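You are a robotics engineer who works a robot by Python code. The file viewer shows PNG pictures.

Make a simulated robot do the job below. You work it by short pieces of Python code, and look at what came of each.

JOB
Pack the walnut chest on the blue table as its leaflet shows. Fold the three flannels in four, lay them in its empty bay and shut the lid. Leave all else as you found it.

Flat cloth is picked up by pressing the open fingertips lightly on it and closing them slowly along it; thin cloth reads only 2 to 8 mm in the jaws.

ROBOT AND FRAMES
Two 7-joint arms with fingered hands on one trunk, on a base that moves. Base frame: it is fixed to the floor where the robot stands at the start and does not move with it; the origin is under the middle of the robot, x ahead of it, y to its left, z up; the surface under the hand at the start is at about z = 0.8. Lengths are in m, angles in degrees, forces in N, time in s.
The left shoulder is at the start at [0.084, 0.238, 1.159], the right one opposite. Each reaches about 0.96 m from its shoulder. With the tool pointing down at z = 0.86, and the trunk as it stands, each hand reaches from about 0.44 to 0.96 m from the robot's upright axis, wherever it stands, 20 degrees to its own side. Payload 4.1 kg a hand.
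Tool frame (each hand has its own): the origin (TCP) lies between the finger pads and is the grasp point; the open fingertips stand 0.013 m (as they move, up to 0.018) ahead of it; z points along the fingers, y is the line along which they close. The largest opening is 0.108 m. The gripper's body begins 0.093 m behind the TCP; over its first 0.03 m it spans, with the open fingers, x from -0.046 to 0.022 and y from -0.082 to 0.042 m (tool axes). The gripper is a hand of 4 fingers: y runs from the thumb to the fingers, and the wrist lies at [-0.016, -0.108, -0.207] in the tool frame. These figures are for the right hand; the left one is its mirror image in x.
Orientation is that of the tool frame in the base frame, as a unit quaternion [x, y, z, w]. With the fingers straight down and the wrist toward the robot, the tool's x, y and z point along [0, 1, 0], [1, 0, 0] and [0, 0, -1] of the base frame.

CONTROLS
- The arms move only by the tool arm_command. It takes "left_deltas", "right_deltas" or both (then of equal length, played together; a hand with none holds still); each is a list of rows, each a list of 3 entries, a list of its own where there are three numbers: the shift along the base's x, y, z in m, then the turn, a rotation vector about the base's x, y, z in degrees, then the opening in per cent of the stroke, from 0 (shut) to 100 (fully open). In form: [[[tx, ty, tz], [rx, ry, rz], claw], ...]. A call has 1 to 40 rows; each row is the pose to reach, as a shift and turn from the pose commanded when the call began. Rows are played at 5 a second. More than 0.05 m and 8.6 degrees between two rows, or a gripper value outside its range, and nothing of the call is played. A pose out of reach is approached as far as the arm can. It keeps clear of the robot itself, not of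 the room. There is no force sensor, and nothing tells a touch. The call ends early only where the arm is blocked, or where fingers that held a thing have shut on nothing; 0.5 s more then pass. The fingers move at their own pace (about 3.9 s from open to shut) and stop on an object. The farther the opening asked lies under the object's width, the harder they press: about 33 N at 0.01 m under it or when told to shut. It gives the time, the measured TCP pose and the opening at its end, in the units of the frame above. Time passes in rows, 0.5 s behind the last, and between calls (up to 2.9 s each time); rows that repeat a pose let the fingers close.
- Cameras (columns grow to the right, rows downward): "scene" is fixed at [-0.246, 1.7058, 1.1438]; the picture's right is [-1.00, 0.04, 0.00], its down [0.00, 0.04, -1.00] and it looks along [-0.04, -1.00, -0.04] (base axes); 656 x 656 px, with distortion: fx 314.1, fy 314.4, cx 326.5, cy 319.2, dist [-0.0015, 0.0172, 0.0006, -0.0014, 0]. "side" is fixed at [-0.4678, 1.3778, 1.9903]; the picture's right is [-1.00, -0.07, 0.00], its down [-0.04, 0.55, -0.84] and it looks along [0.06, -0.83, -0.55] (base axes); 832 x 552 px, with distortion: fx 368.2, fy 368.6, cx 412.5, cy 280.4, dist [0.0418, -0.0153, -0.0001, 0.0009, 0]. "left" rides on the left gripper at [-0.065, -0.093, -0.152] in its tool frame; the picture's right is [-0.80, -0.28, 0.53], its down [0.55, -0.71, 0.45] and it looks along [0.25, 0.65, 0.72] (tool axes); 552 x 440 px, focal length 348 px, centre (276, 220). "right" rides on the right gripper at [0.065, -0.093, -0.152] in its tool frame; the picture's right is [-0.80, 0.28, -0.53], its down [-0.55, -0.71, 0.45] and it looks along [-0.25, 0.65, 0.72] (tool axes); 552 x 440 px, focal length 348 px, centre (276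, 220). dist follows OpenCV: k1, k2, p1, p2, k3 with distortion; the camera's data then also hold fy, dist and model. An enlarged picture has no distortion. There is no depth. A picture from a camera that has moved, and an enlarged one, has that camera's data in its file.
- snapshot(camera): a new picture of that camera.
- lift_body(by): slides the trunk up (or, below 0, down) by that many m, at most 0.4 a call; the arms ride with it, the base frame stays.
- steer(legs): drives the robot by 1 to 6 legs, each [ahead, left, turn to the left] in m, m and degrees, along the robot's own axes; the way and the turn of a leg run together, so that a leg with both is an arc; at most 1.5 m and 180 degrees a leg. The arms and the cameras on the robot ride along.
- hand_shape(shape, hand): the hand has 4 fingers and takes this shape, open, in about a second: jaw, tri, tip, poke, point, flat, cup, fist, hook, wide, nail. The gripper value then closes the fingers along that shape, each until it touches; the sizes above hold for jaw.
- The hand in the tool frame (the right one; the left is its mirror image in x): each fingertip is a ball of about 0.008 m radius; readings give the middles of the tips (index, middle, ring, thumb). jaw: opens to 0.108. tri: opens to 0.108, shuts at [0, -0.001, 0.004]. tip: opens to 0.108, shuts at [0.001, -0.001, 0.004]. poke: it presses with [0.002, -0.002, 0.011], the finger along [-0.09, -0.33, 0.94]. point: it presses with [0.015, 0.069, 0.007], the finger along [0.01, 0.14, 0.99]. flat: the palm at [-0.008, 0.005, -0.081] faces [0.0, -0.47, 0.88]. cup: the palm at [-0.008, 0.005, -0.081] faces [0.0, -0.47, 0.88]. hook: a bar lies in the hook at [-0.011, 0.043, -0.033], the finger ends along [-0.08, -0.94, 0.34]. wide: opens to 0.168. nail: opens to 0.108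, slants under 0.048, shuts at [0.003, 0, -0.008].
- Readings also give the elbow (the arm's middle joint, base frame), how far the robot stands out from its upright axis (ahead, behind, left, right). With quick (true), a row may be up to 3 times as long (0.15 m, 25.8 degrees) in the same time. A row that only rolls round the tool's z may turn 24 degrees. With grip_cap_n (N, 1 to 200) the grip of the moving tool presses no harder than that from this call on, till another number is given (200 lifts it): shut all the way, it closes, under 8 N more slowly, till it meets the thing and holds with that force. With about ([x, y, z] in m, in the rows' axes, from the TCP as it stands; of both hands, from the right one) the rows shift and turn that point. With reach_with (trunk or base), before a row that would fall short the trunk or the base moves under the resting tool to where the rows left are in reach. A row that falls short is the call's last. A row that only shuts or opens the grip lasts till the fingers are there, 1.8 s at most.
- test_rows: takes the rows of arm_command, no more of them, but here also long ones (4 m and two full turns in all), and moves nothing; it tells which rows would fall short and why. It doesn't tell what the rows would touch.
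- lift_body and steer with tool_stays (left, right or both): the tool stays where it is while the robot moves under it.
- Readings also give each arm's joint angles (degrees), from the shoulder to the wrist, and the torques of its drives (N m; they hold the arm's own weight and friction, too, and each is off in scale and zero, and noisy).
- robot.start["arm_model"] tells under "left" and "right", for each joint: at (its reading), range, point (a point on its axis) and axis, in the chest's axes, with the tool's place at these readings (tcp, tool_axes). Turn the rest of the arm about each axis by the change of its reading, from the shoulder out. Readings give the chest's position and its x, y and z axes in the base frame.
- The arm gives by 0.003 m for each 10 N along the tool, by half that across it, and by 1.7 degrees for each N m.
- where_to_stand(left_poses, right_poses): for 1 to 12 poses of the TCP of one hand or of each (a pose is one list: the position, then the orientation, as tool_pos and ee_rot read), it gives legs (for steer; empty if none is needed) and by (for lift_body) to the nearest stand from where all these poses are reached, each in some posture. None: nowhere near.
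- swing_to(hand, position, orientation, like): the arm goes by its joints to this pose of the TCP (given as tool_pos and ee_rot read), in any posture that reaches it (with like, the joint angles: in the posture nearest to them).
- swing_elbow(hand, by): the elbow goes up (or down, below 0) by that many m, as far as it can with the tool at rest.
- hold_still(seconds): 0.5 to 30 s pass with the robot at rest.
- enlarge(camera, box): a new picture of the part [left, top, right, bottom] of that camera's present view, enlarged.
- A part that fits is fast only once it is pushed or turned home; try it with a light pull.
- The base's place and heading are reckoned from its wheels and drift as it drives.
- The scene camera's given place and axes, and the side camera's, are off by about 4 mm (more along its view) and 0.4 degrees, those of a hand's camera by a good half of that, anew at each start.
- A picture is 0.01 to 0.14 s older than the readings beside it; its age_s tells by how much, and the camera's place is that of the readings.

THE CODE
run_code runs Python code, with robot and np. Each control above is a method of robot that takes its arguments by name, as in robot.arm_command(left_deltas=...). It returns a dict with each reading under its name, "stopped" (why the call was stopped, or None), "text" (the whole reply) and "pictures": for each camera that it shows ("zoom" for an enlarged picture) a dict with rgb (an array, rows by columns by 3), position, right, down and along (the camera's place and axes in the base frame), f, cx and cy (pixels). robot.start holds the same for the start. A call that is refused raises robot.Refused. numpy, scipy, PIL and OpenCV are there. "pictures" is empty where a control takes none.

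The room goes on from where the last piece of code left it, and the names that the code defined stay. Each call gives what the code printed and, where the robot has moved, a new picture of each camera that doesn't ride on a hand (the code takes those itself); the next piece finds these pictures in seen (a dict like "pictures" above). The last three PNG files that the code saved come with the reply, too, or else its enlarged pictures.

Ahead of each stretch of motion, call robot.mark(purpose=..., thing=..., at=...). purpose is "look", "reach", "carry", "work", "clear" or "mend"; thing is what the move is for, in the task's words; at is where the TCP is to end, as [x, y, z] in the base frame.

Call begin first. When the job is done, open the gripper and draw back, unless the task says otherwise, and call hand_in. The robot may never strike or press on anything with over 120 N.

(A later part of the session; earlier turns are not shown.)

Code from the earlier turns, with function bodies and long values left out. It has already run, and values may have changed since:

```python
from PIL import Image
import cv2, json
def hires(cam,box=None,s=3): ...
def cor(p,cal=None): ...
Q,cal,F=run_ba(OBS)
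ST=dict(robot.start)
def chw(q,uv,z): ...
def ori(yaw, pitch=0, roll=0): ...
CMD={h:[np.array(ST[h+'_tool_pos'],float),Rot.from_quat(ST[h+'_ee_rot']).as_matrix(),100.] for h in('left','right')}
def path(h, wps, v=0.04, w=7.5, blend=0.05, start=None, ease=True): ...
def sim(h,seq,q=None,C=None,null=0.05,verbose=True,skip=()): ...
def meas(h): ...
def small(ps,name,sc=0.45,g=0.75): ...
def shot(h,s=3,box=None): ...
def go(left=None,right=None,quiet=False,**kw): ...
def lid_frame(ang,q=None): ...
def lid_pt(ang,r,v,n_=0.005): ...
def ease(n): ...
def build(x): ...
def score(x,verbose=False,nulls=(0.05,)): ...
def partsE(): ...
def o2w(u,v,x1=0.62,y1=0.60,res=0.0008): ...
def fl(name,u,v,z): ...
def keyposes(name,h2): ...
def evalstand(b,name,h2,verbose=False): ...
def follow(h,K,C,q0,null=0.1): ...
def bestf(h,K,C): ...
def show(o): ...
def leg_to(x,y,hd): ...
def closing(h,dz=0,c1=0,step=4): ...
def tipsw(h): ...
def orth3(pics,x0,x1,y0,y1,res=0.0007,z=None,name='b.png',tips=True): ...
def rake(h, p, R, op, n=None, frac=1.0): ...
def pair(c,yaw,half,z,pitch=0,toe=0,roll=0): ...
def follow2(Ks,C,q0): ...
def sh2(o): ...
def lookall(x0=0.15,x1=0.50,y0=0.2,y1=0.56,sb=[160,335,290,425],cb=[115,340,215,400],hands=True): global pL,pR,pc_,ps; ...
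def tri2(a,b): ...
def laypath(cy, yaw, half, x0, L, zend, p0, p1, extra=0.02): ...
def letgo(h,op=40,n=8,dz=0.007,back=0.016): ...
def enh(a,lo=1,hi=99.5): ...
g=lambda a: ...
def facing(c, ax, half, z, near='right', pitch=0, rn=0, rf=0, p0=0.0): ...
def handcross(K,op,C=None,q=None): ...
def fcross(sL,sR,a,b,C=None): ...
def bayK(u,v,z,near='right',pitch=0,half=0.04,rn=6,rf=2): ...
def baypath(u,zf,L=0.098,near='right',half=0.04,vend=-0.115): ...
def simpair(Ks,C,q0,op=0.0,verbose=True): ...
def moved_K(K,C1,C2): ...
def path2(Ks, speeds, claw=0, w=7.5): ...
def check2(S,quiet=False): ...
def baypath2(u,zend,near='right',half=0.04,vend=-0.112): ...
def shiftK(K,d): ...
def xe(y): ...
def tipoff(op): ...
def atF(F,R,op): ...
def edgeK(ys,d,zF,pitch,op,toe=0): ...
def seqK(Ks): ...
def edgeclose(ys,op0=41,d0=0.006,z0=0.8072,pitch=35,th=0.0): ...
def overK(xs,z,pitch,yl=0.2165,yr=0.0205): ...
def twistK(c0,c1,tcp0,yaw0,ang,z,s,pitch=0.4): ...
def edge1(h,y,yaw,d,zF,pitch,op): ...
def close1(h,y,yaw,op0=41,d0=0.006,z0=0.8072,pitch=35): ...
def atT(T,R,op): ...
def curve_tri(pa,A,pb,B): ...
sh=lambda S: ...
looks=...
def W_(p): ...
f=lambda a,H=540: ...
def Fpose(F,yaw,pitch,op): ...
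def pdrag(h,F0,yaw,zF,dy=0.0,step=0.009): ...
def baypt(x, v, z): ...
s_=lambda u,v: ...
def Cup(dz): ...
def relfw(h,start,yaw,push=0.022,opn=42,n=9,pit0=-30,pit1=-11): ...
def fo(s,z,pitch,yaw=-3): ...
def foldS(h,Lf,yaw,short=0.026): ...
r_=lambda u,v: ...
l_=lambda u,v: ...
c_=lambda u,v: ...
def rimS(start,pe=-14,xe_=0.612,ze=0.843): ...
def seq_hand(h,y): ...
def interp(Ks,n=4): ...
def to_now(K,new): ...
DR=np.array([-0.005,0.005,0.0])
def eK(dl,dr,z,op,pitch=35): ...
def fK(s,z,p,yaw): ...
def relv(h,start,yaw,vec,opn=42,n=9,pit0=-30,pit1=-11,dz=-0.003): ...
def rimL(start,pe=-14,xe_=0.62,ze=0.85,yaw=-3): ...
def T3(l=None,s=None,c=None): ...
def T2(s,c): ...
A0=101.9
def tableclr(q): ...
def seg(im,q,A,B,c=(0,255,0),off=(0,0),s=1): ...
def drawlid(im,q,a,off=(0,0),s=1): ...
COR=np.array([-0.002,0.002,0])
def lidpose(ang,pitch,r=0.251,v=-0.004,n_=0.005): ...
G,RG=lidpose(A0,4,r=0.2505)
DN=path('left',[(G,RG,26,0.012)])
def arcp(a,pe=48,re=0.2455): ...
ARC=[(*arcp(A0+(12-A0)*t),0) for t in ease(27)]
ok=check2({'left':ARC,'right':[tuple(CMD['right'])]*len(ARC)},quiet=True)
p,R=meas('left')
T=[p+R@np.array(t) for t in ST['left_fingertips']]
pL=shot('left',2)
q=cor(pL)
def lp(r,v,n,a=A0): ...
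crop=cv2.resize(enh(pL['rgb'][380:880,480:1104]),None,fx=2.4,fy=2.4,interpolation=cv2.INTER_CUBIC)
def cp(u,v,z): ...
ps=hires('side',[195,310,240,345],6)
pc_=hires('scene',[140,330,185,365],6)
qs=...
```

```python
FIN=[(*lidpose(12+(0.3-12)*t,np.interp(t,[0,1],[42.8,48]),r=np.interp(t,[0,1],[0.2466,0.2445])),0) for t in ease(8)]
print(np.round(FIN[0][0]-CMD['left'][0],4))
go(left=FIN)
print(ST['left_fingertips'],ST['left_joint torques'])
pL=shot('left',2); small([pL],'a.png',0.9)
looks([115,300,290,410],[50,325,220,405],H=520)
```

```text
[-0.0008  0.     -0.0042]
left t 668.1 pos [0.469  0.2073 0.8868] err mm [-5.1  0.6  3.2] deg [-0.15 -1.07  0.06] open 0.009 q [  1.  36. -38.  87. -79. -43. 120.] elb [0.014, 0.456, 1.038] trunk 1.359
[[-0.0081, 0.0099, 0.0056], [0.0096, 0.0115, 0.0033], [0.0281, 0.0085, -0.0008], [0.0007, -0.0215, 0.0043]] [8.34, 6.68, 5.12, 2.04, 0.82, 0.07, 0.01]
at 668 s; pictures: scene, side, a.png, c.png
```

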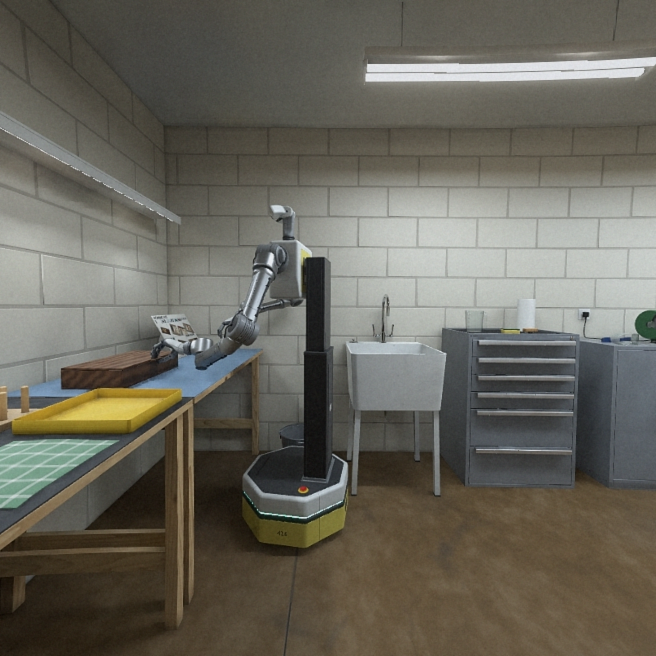

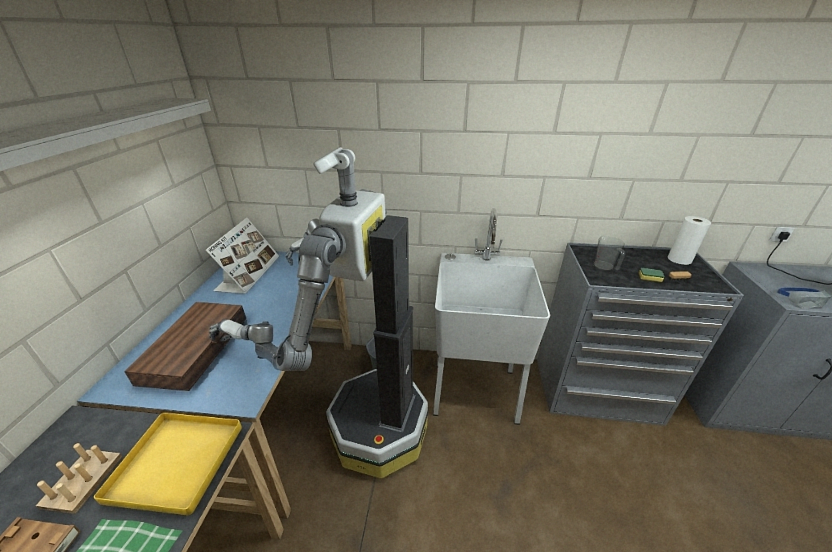

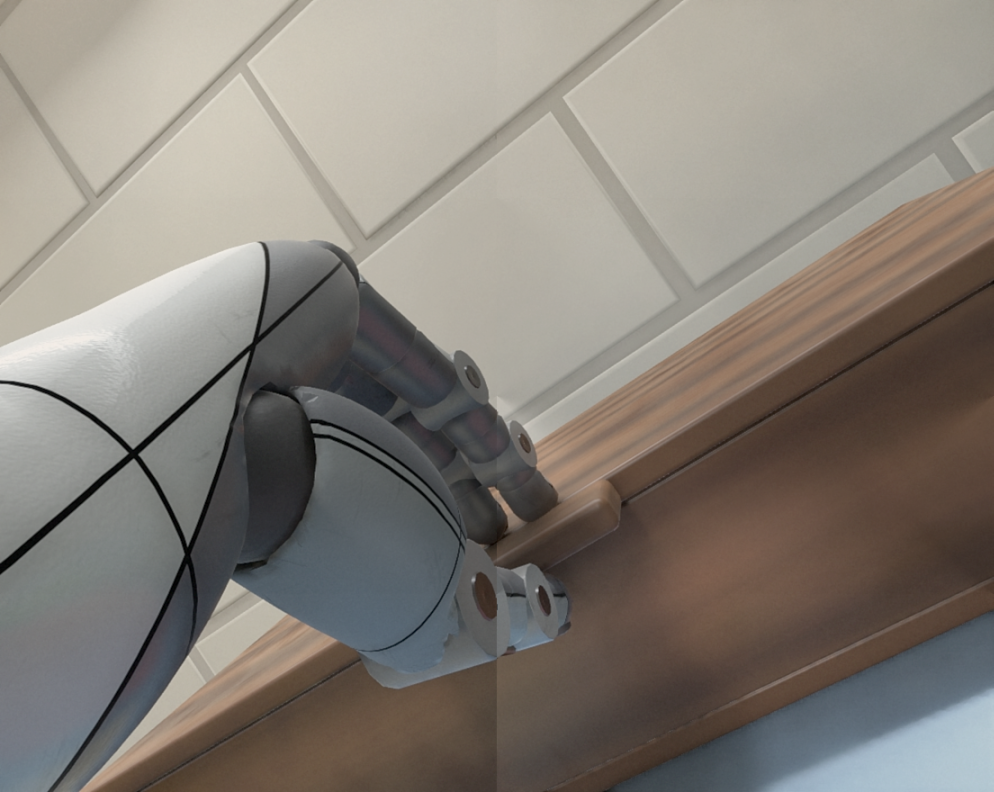

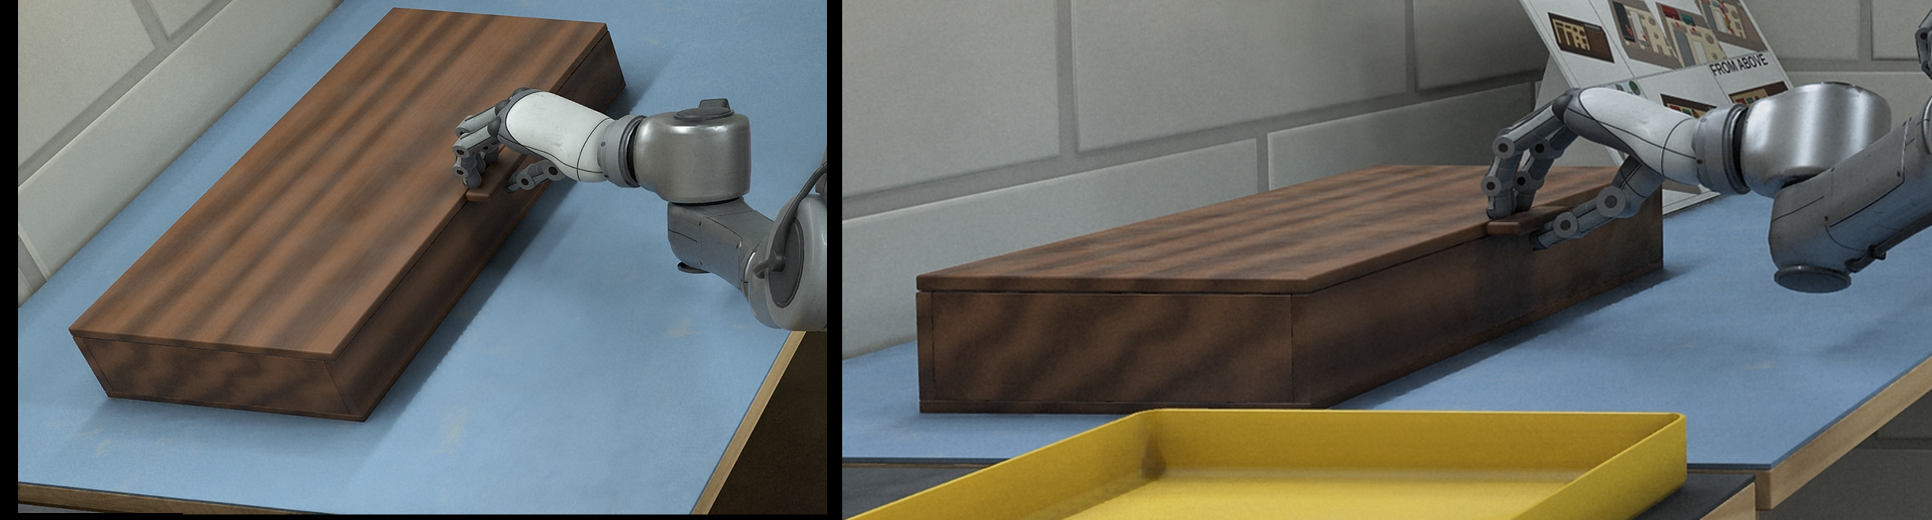

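```python
p0,R0_,_=CMD['left']; pm,Rm=meas('left')
RL=[(p0+[-0.003,0,0.002],R0_,18),(p0+[-0.006,0,0.004],R0_,26),(p0+[-0.009,0,0.005],R0_,32)]
BK=path('left',[(p0+[-0.05,0.002,0.015],ori(-2.8,45),50,0.016),(np.array([0.37,0.22,0.97]),ori(-3,30),70,0.025)],start=list(RL[-1]))
qs=sim('left',sh(RL+BK),skip=('lid','tab')); print(min(min(list(tableclr(q).values())+[1]) for q in qs))
ok=check2({'left':RL+BK,'right':[tuple(CMD['right'])]*len(RL+BK)},quiet=True)
if ok:
    robot.mark(purpose='clear',thing='lid of the chest',at=[0.37,0.22,0.97])
    go(left=RL+BK)
    pL=shot('left',2); pR=shot('right',2); small([pL,pR],'a.png',0.7)
    looks([115,290,260,400],[50,325,200,405],H=560)
```

```text
left 12 rows ikerr 0.0 q [ -6.  43. -38. 124. -35. -59.  76.] elbow [-0.03  0.5   1.07] {'front': (0.011, 'th', 0), 'table': (0.032, 'wrist', 0)}
0.03
cross 0.368 ('upper', 'upper', 0) margins 19 30 every row is in reach
left t 671.7 pos [0.3705 0.2215 0.971 ] err mm [0.5 1.5 1. ] deg [-0.32 -0.17 -0.19] open 0.0772 q [ -6.  47. -40. 126. -36. -60.  80.] elb [-0.021, 0.522, 1.081] trunk 1.359
at 672 s; pictures: scene, side, a.png, c.png
```

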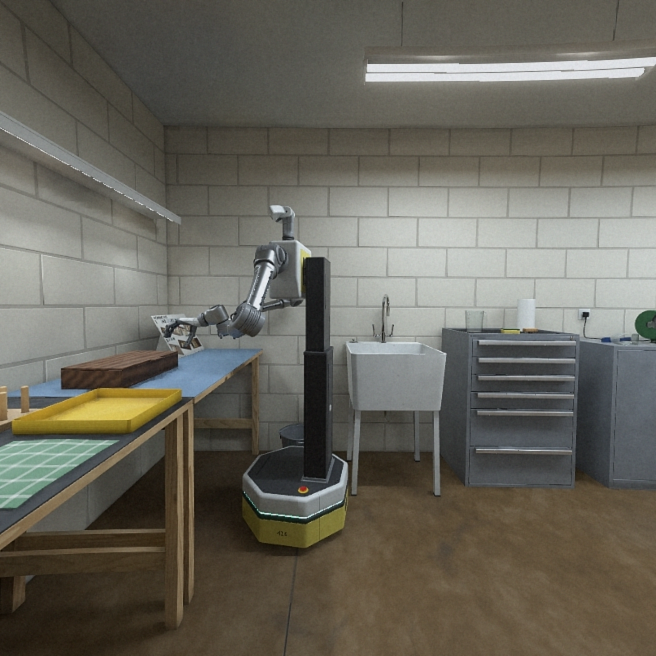

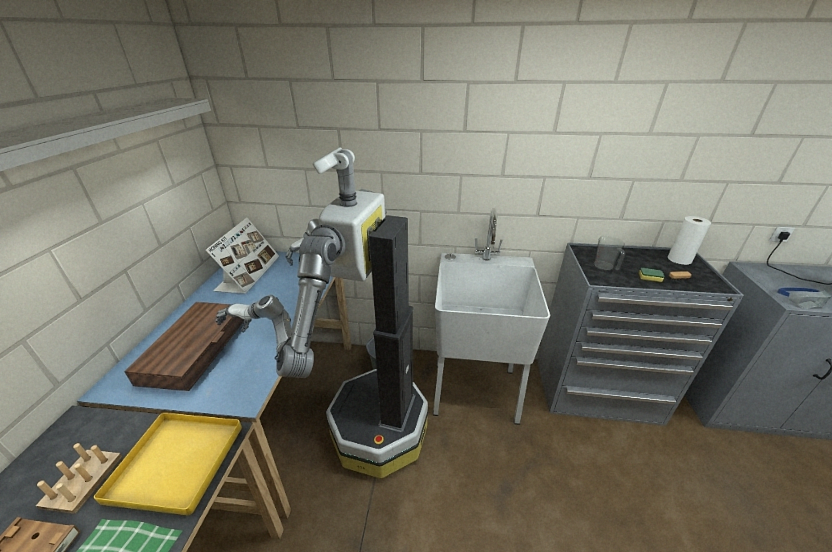

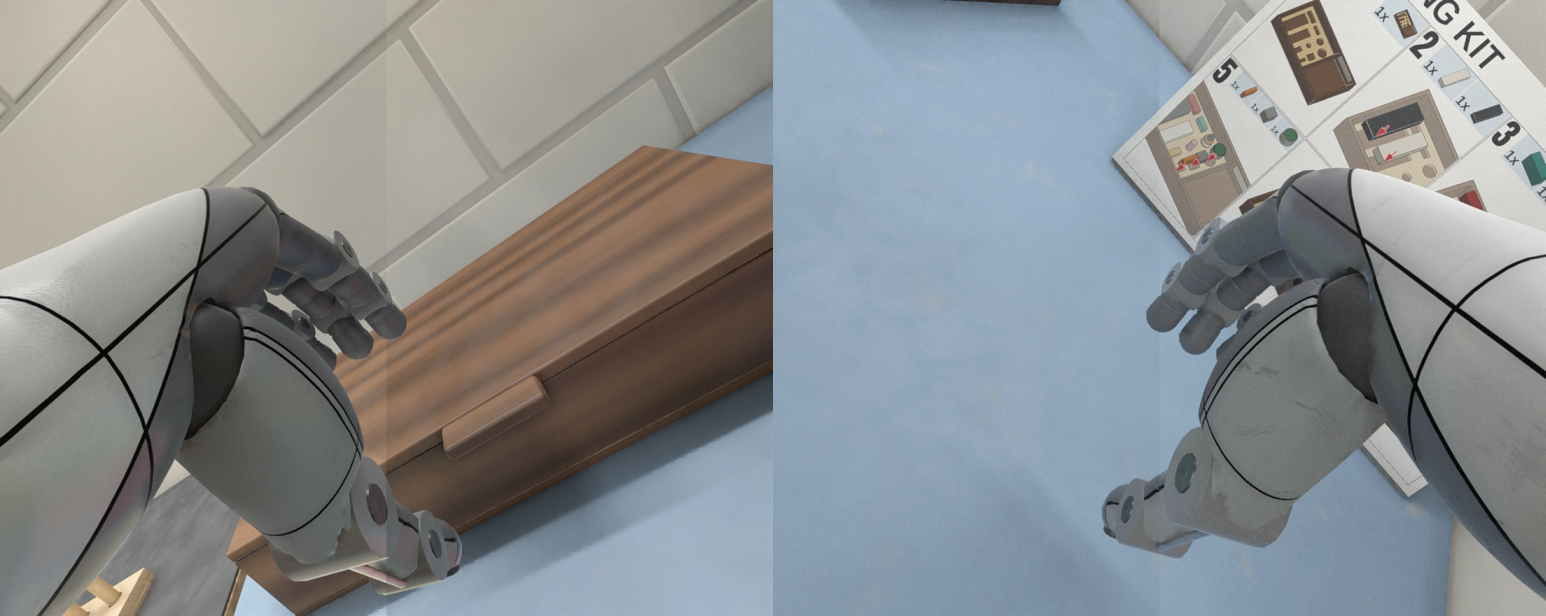

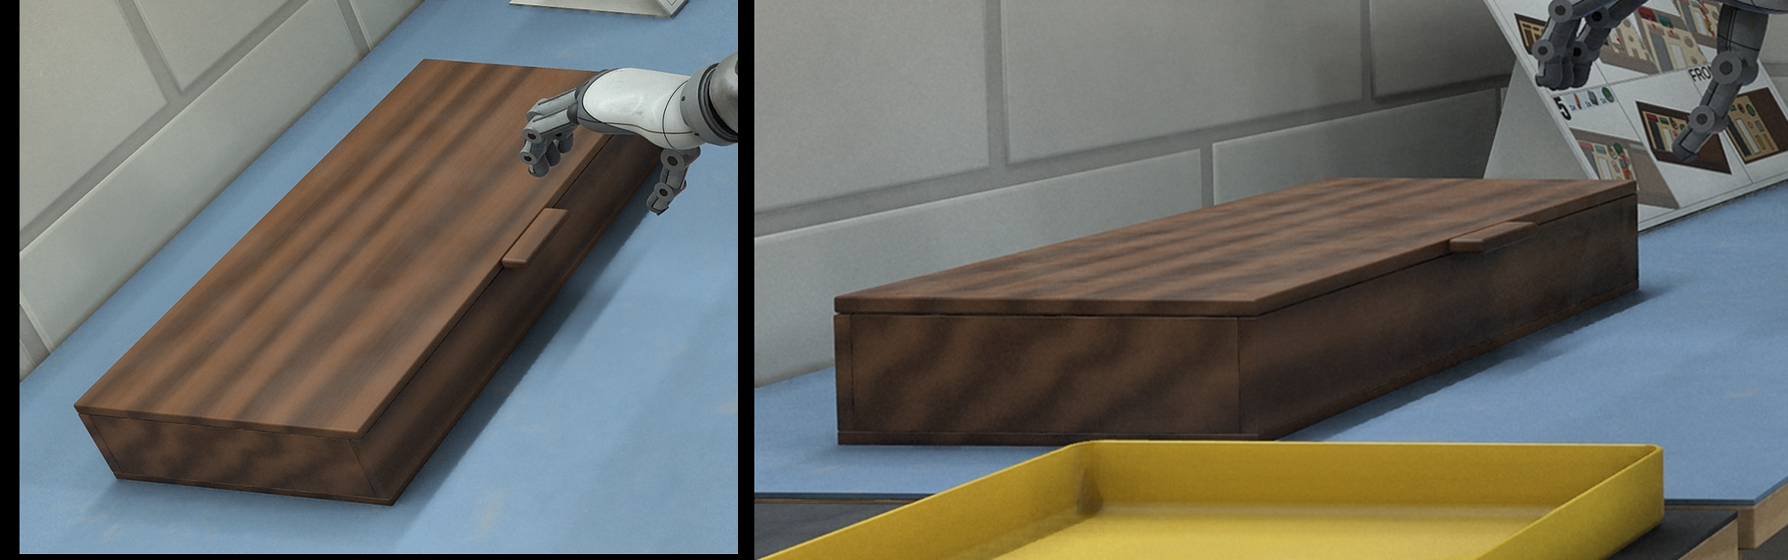

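```python
out=[]
for cam in ('side','scene'):
    a=np.asarray(robot.start['pictures'][cam]['rgb']); b=np.asarray(robot.snapshot(camera=cam)['pictures'][cam]['rgb'])
    A=cv2.GaussianBlur(a.astype(np.float32),(0,0),1); B=cv2.GaussianBlur(b.astype(np.float32),(0,0),1); B*=A.mean()/B.mean()
    d=np.clip(np.abs(A-B)*4,0,255).astype(np.uint8)
    out.append(np.concatenate([a,d],1))
Image.fromarray(out[0]).save('a.png'); Image.fromarray(out[1]).save('c.png')
```

```text
at 672 s; pictures: a.png, c.png
```

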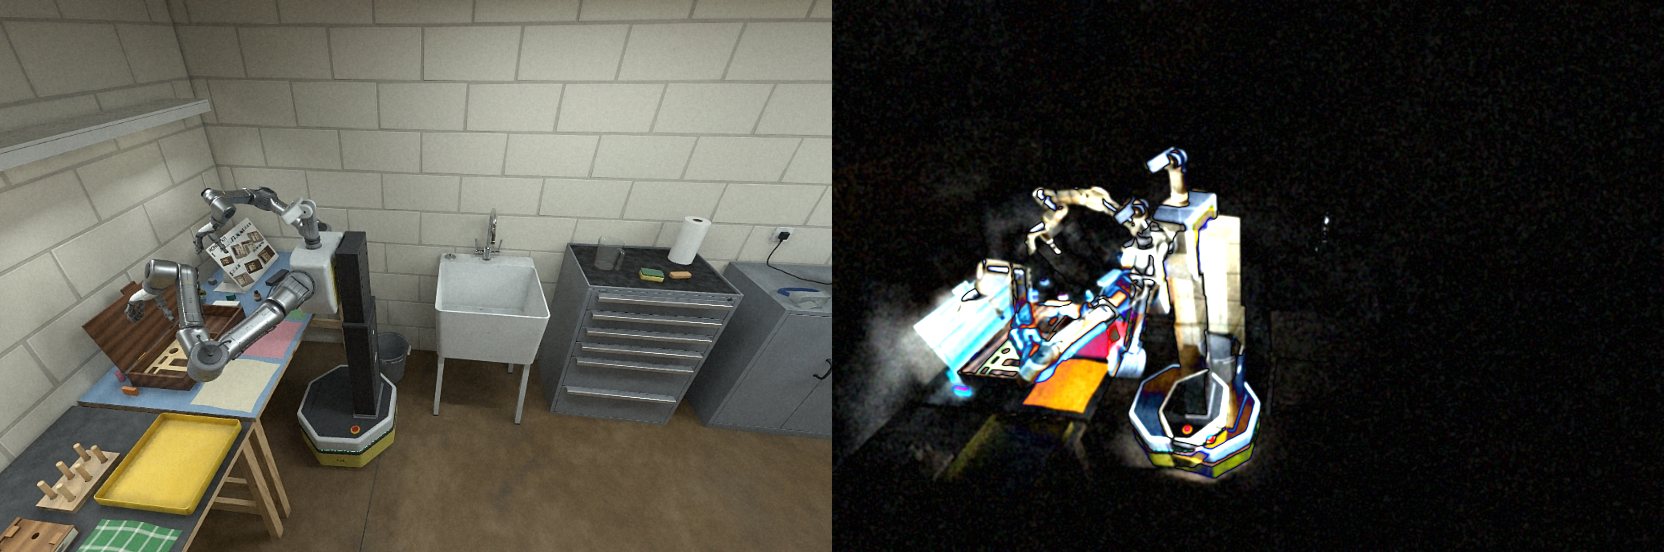

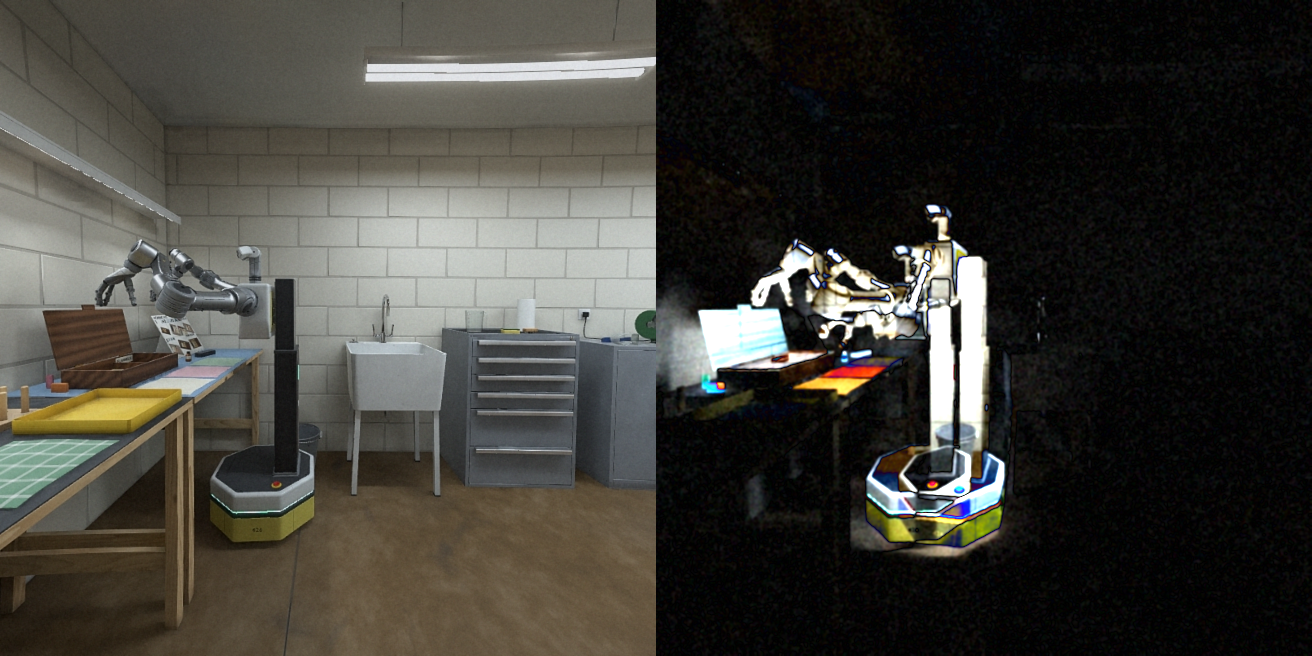

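```python
row=[]
for cam,box in (('side',[350,315,425,395]),('scene',[265,410,335,475])):
    a=np.asarray(robot.start['pictures'][cam]['rgb']); b=np.asarray(robot.snapshot(camera=cam)['pictures'][cam]['rgb'])
    l,t,r,bb=box
    for im in (a,b): row.append(f(enh(im[t:bb,l:r]),420))
    row.append(f(enh(np.maximum(a,b)[t:bb,l:r]),420))
Image.fromarray(np.concatenate(row[:3],1)).save('a.png'); Image.fromarray(np.concatenate(row[3:],1)).save('c.png')
```

```text
at 672 s; pictures: a.png, c.png
```

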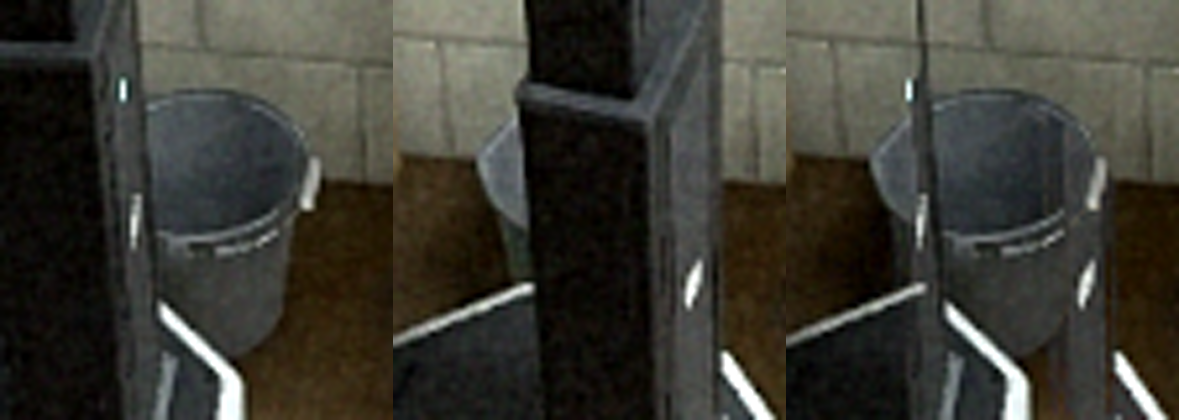

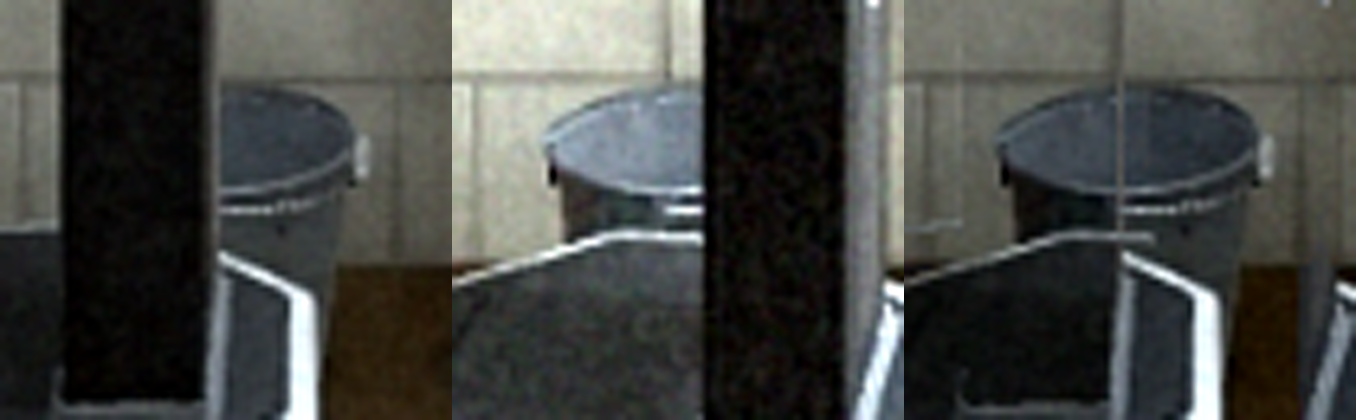

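Request:
hand_in()

```text
Handed in.
```

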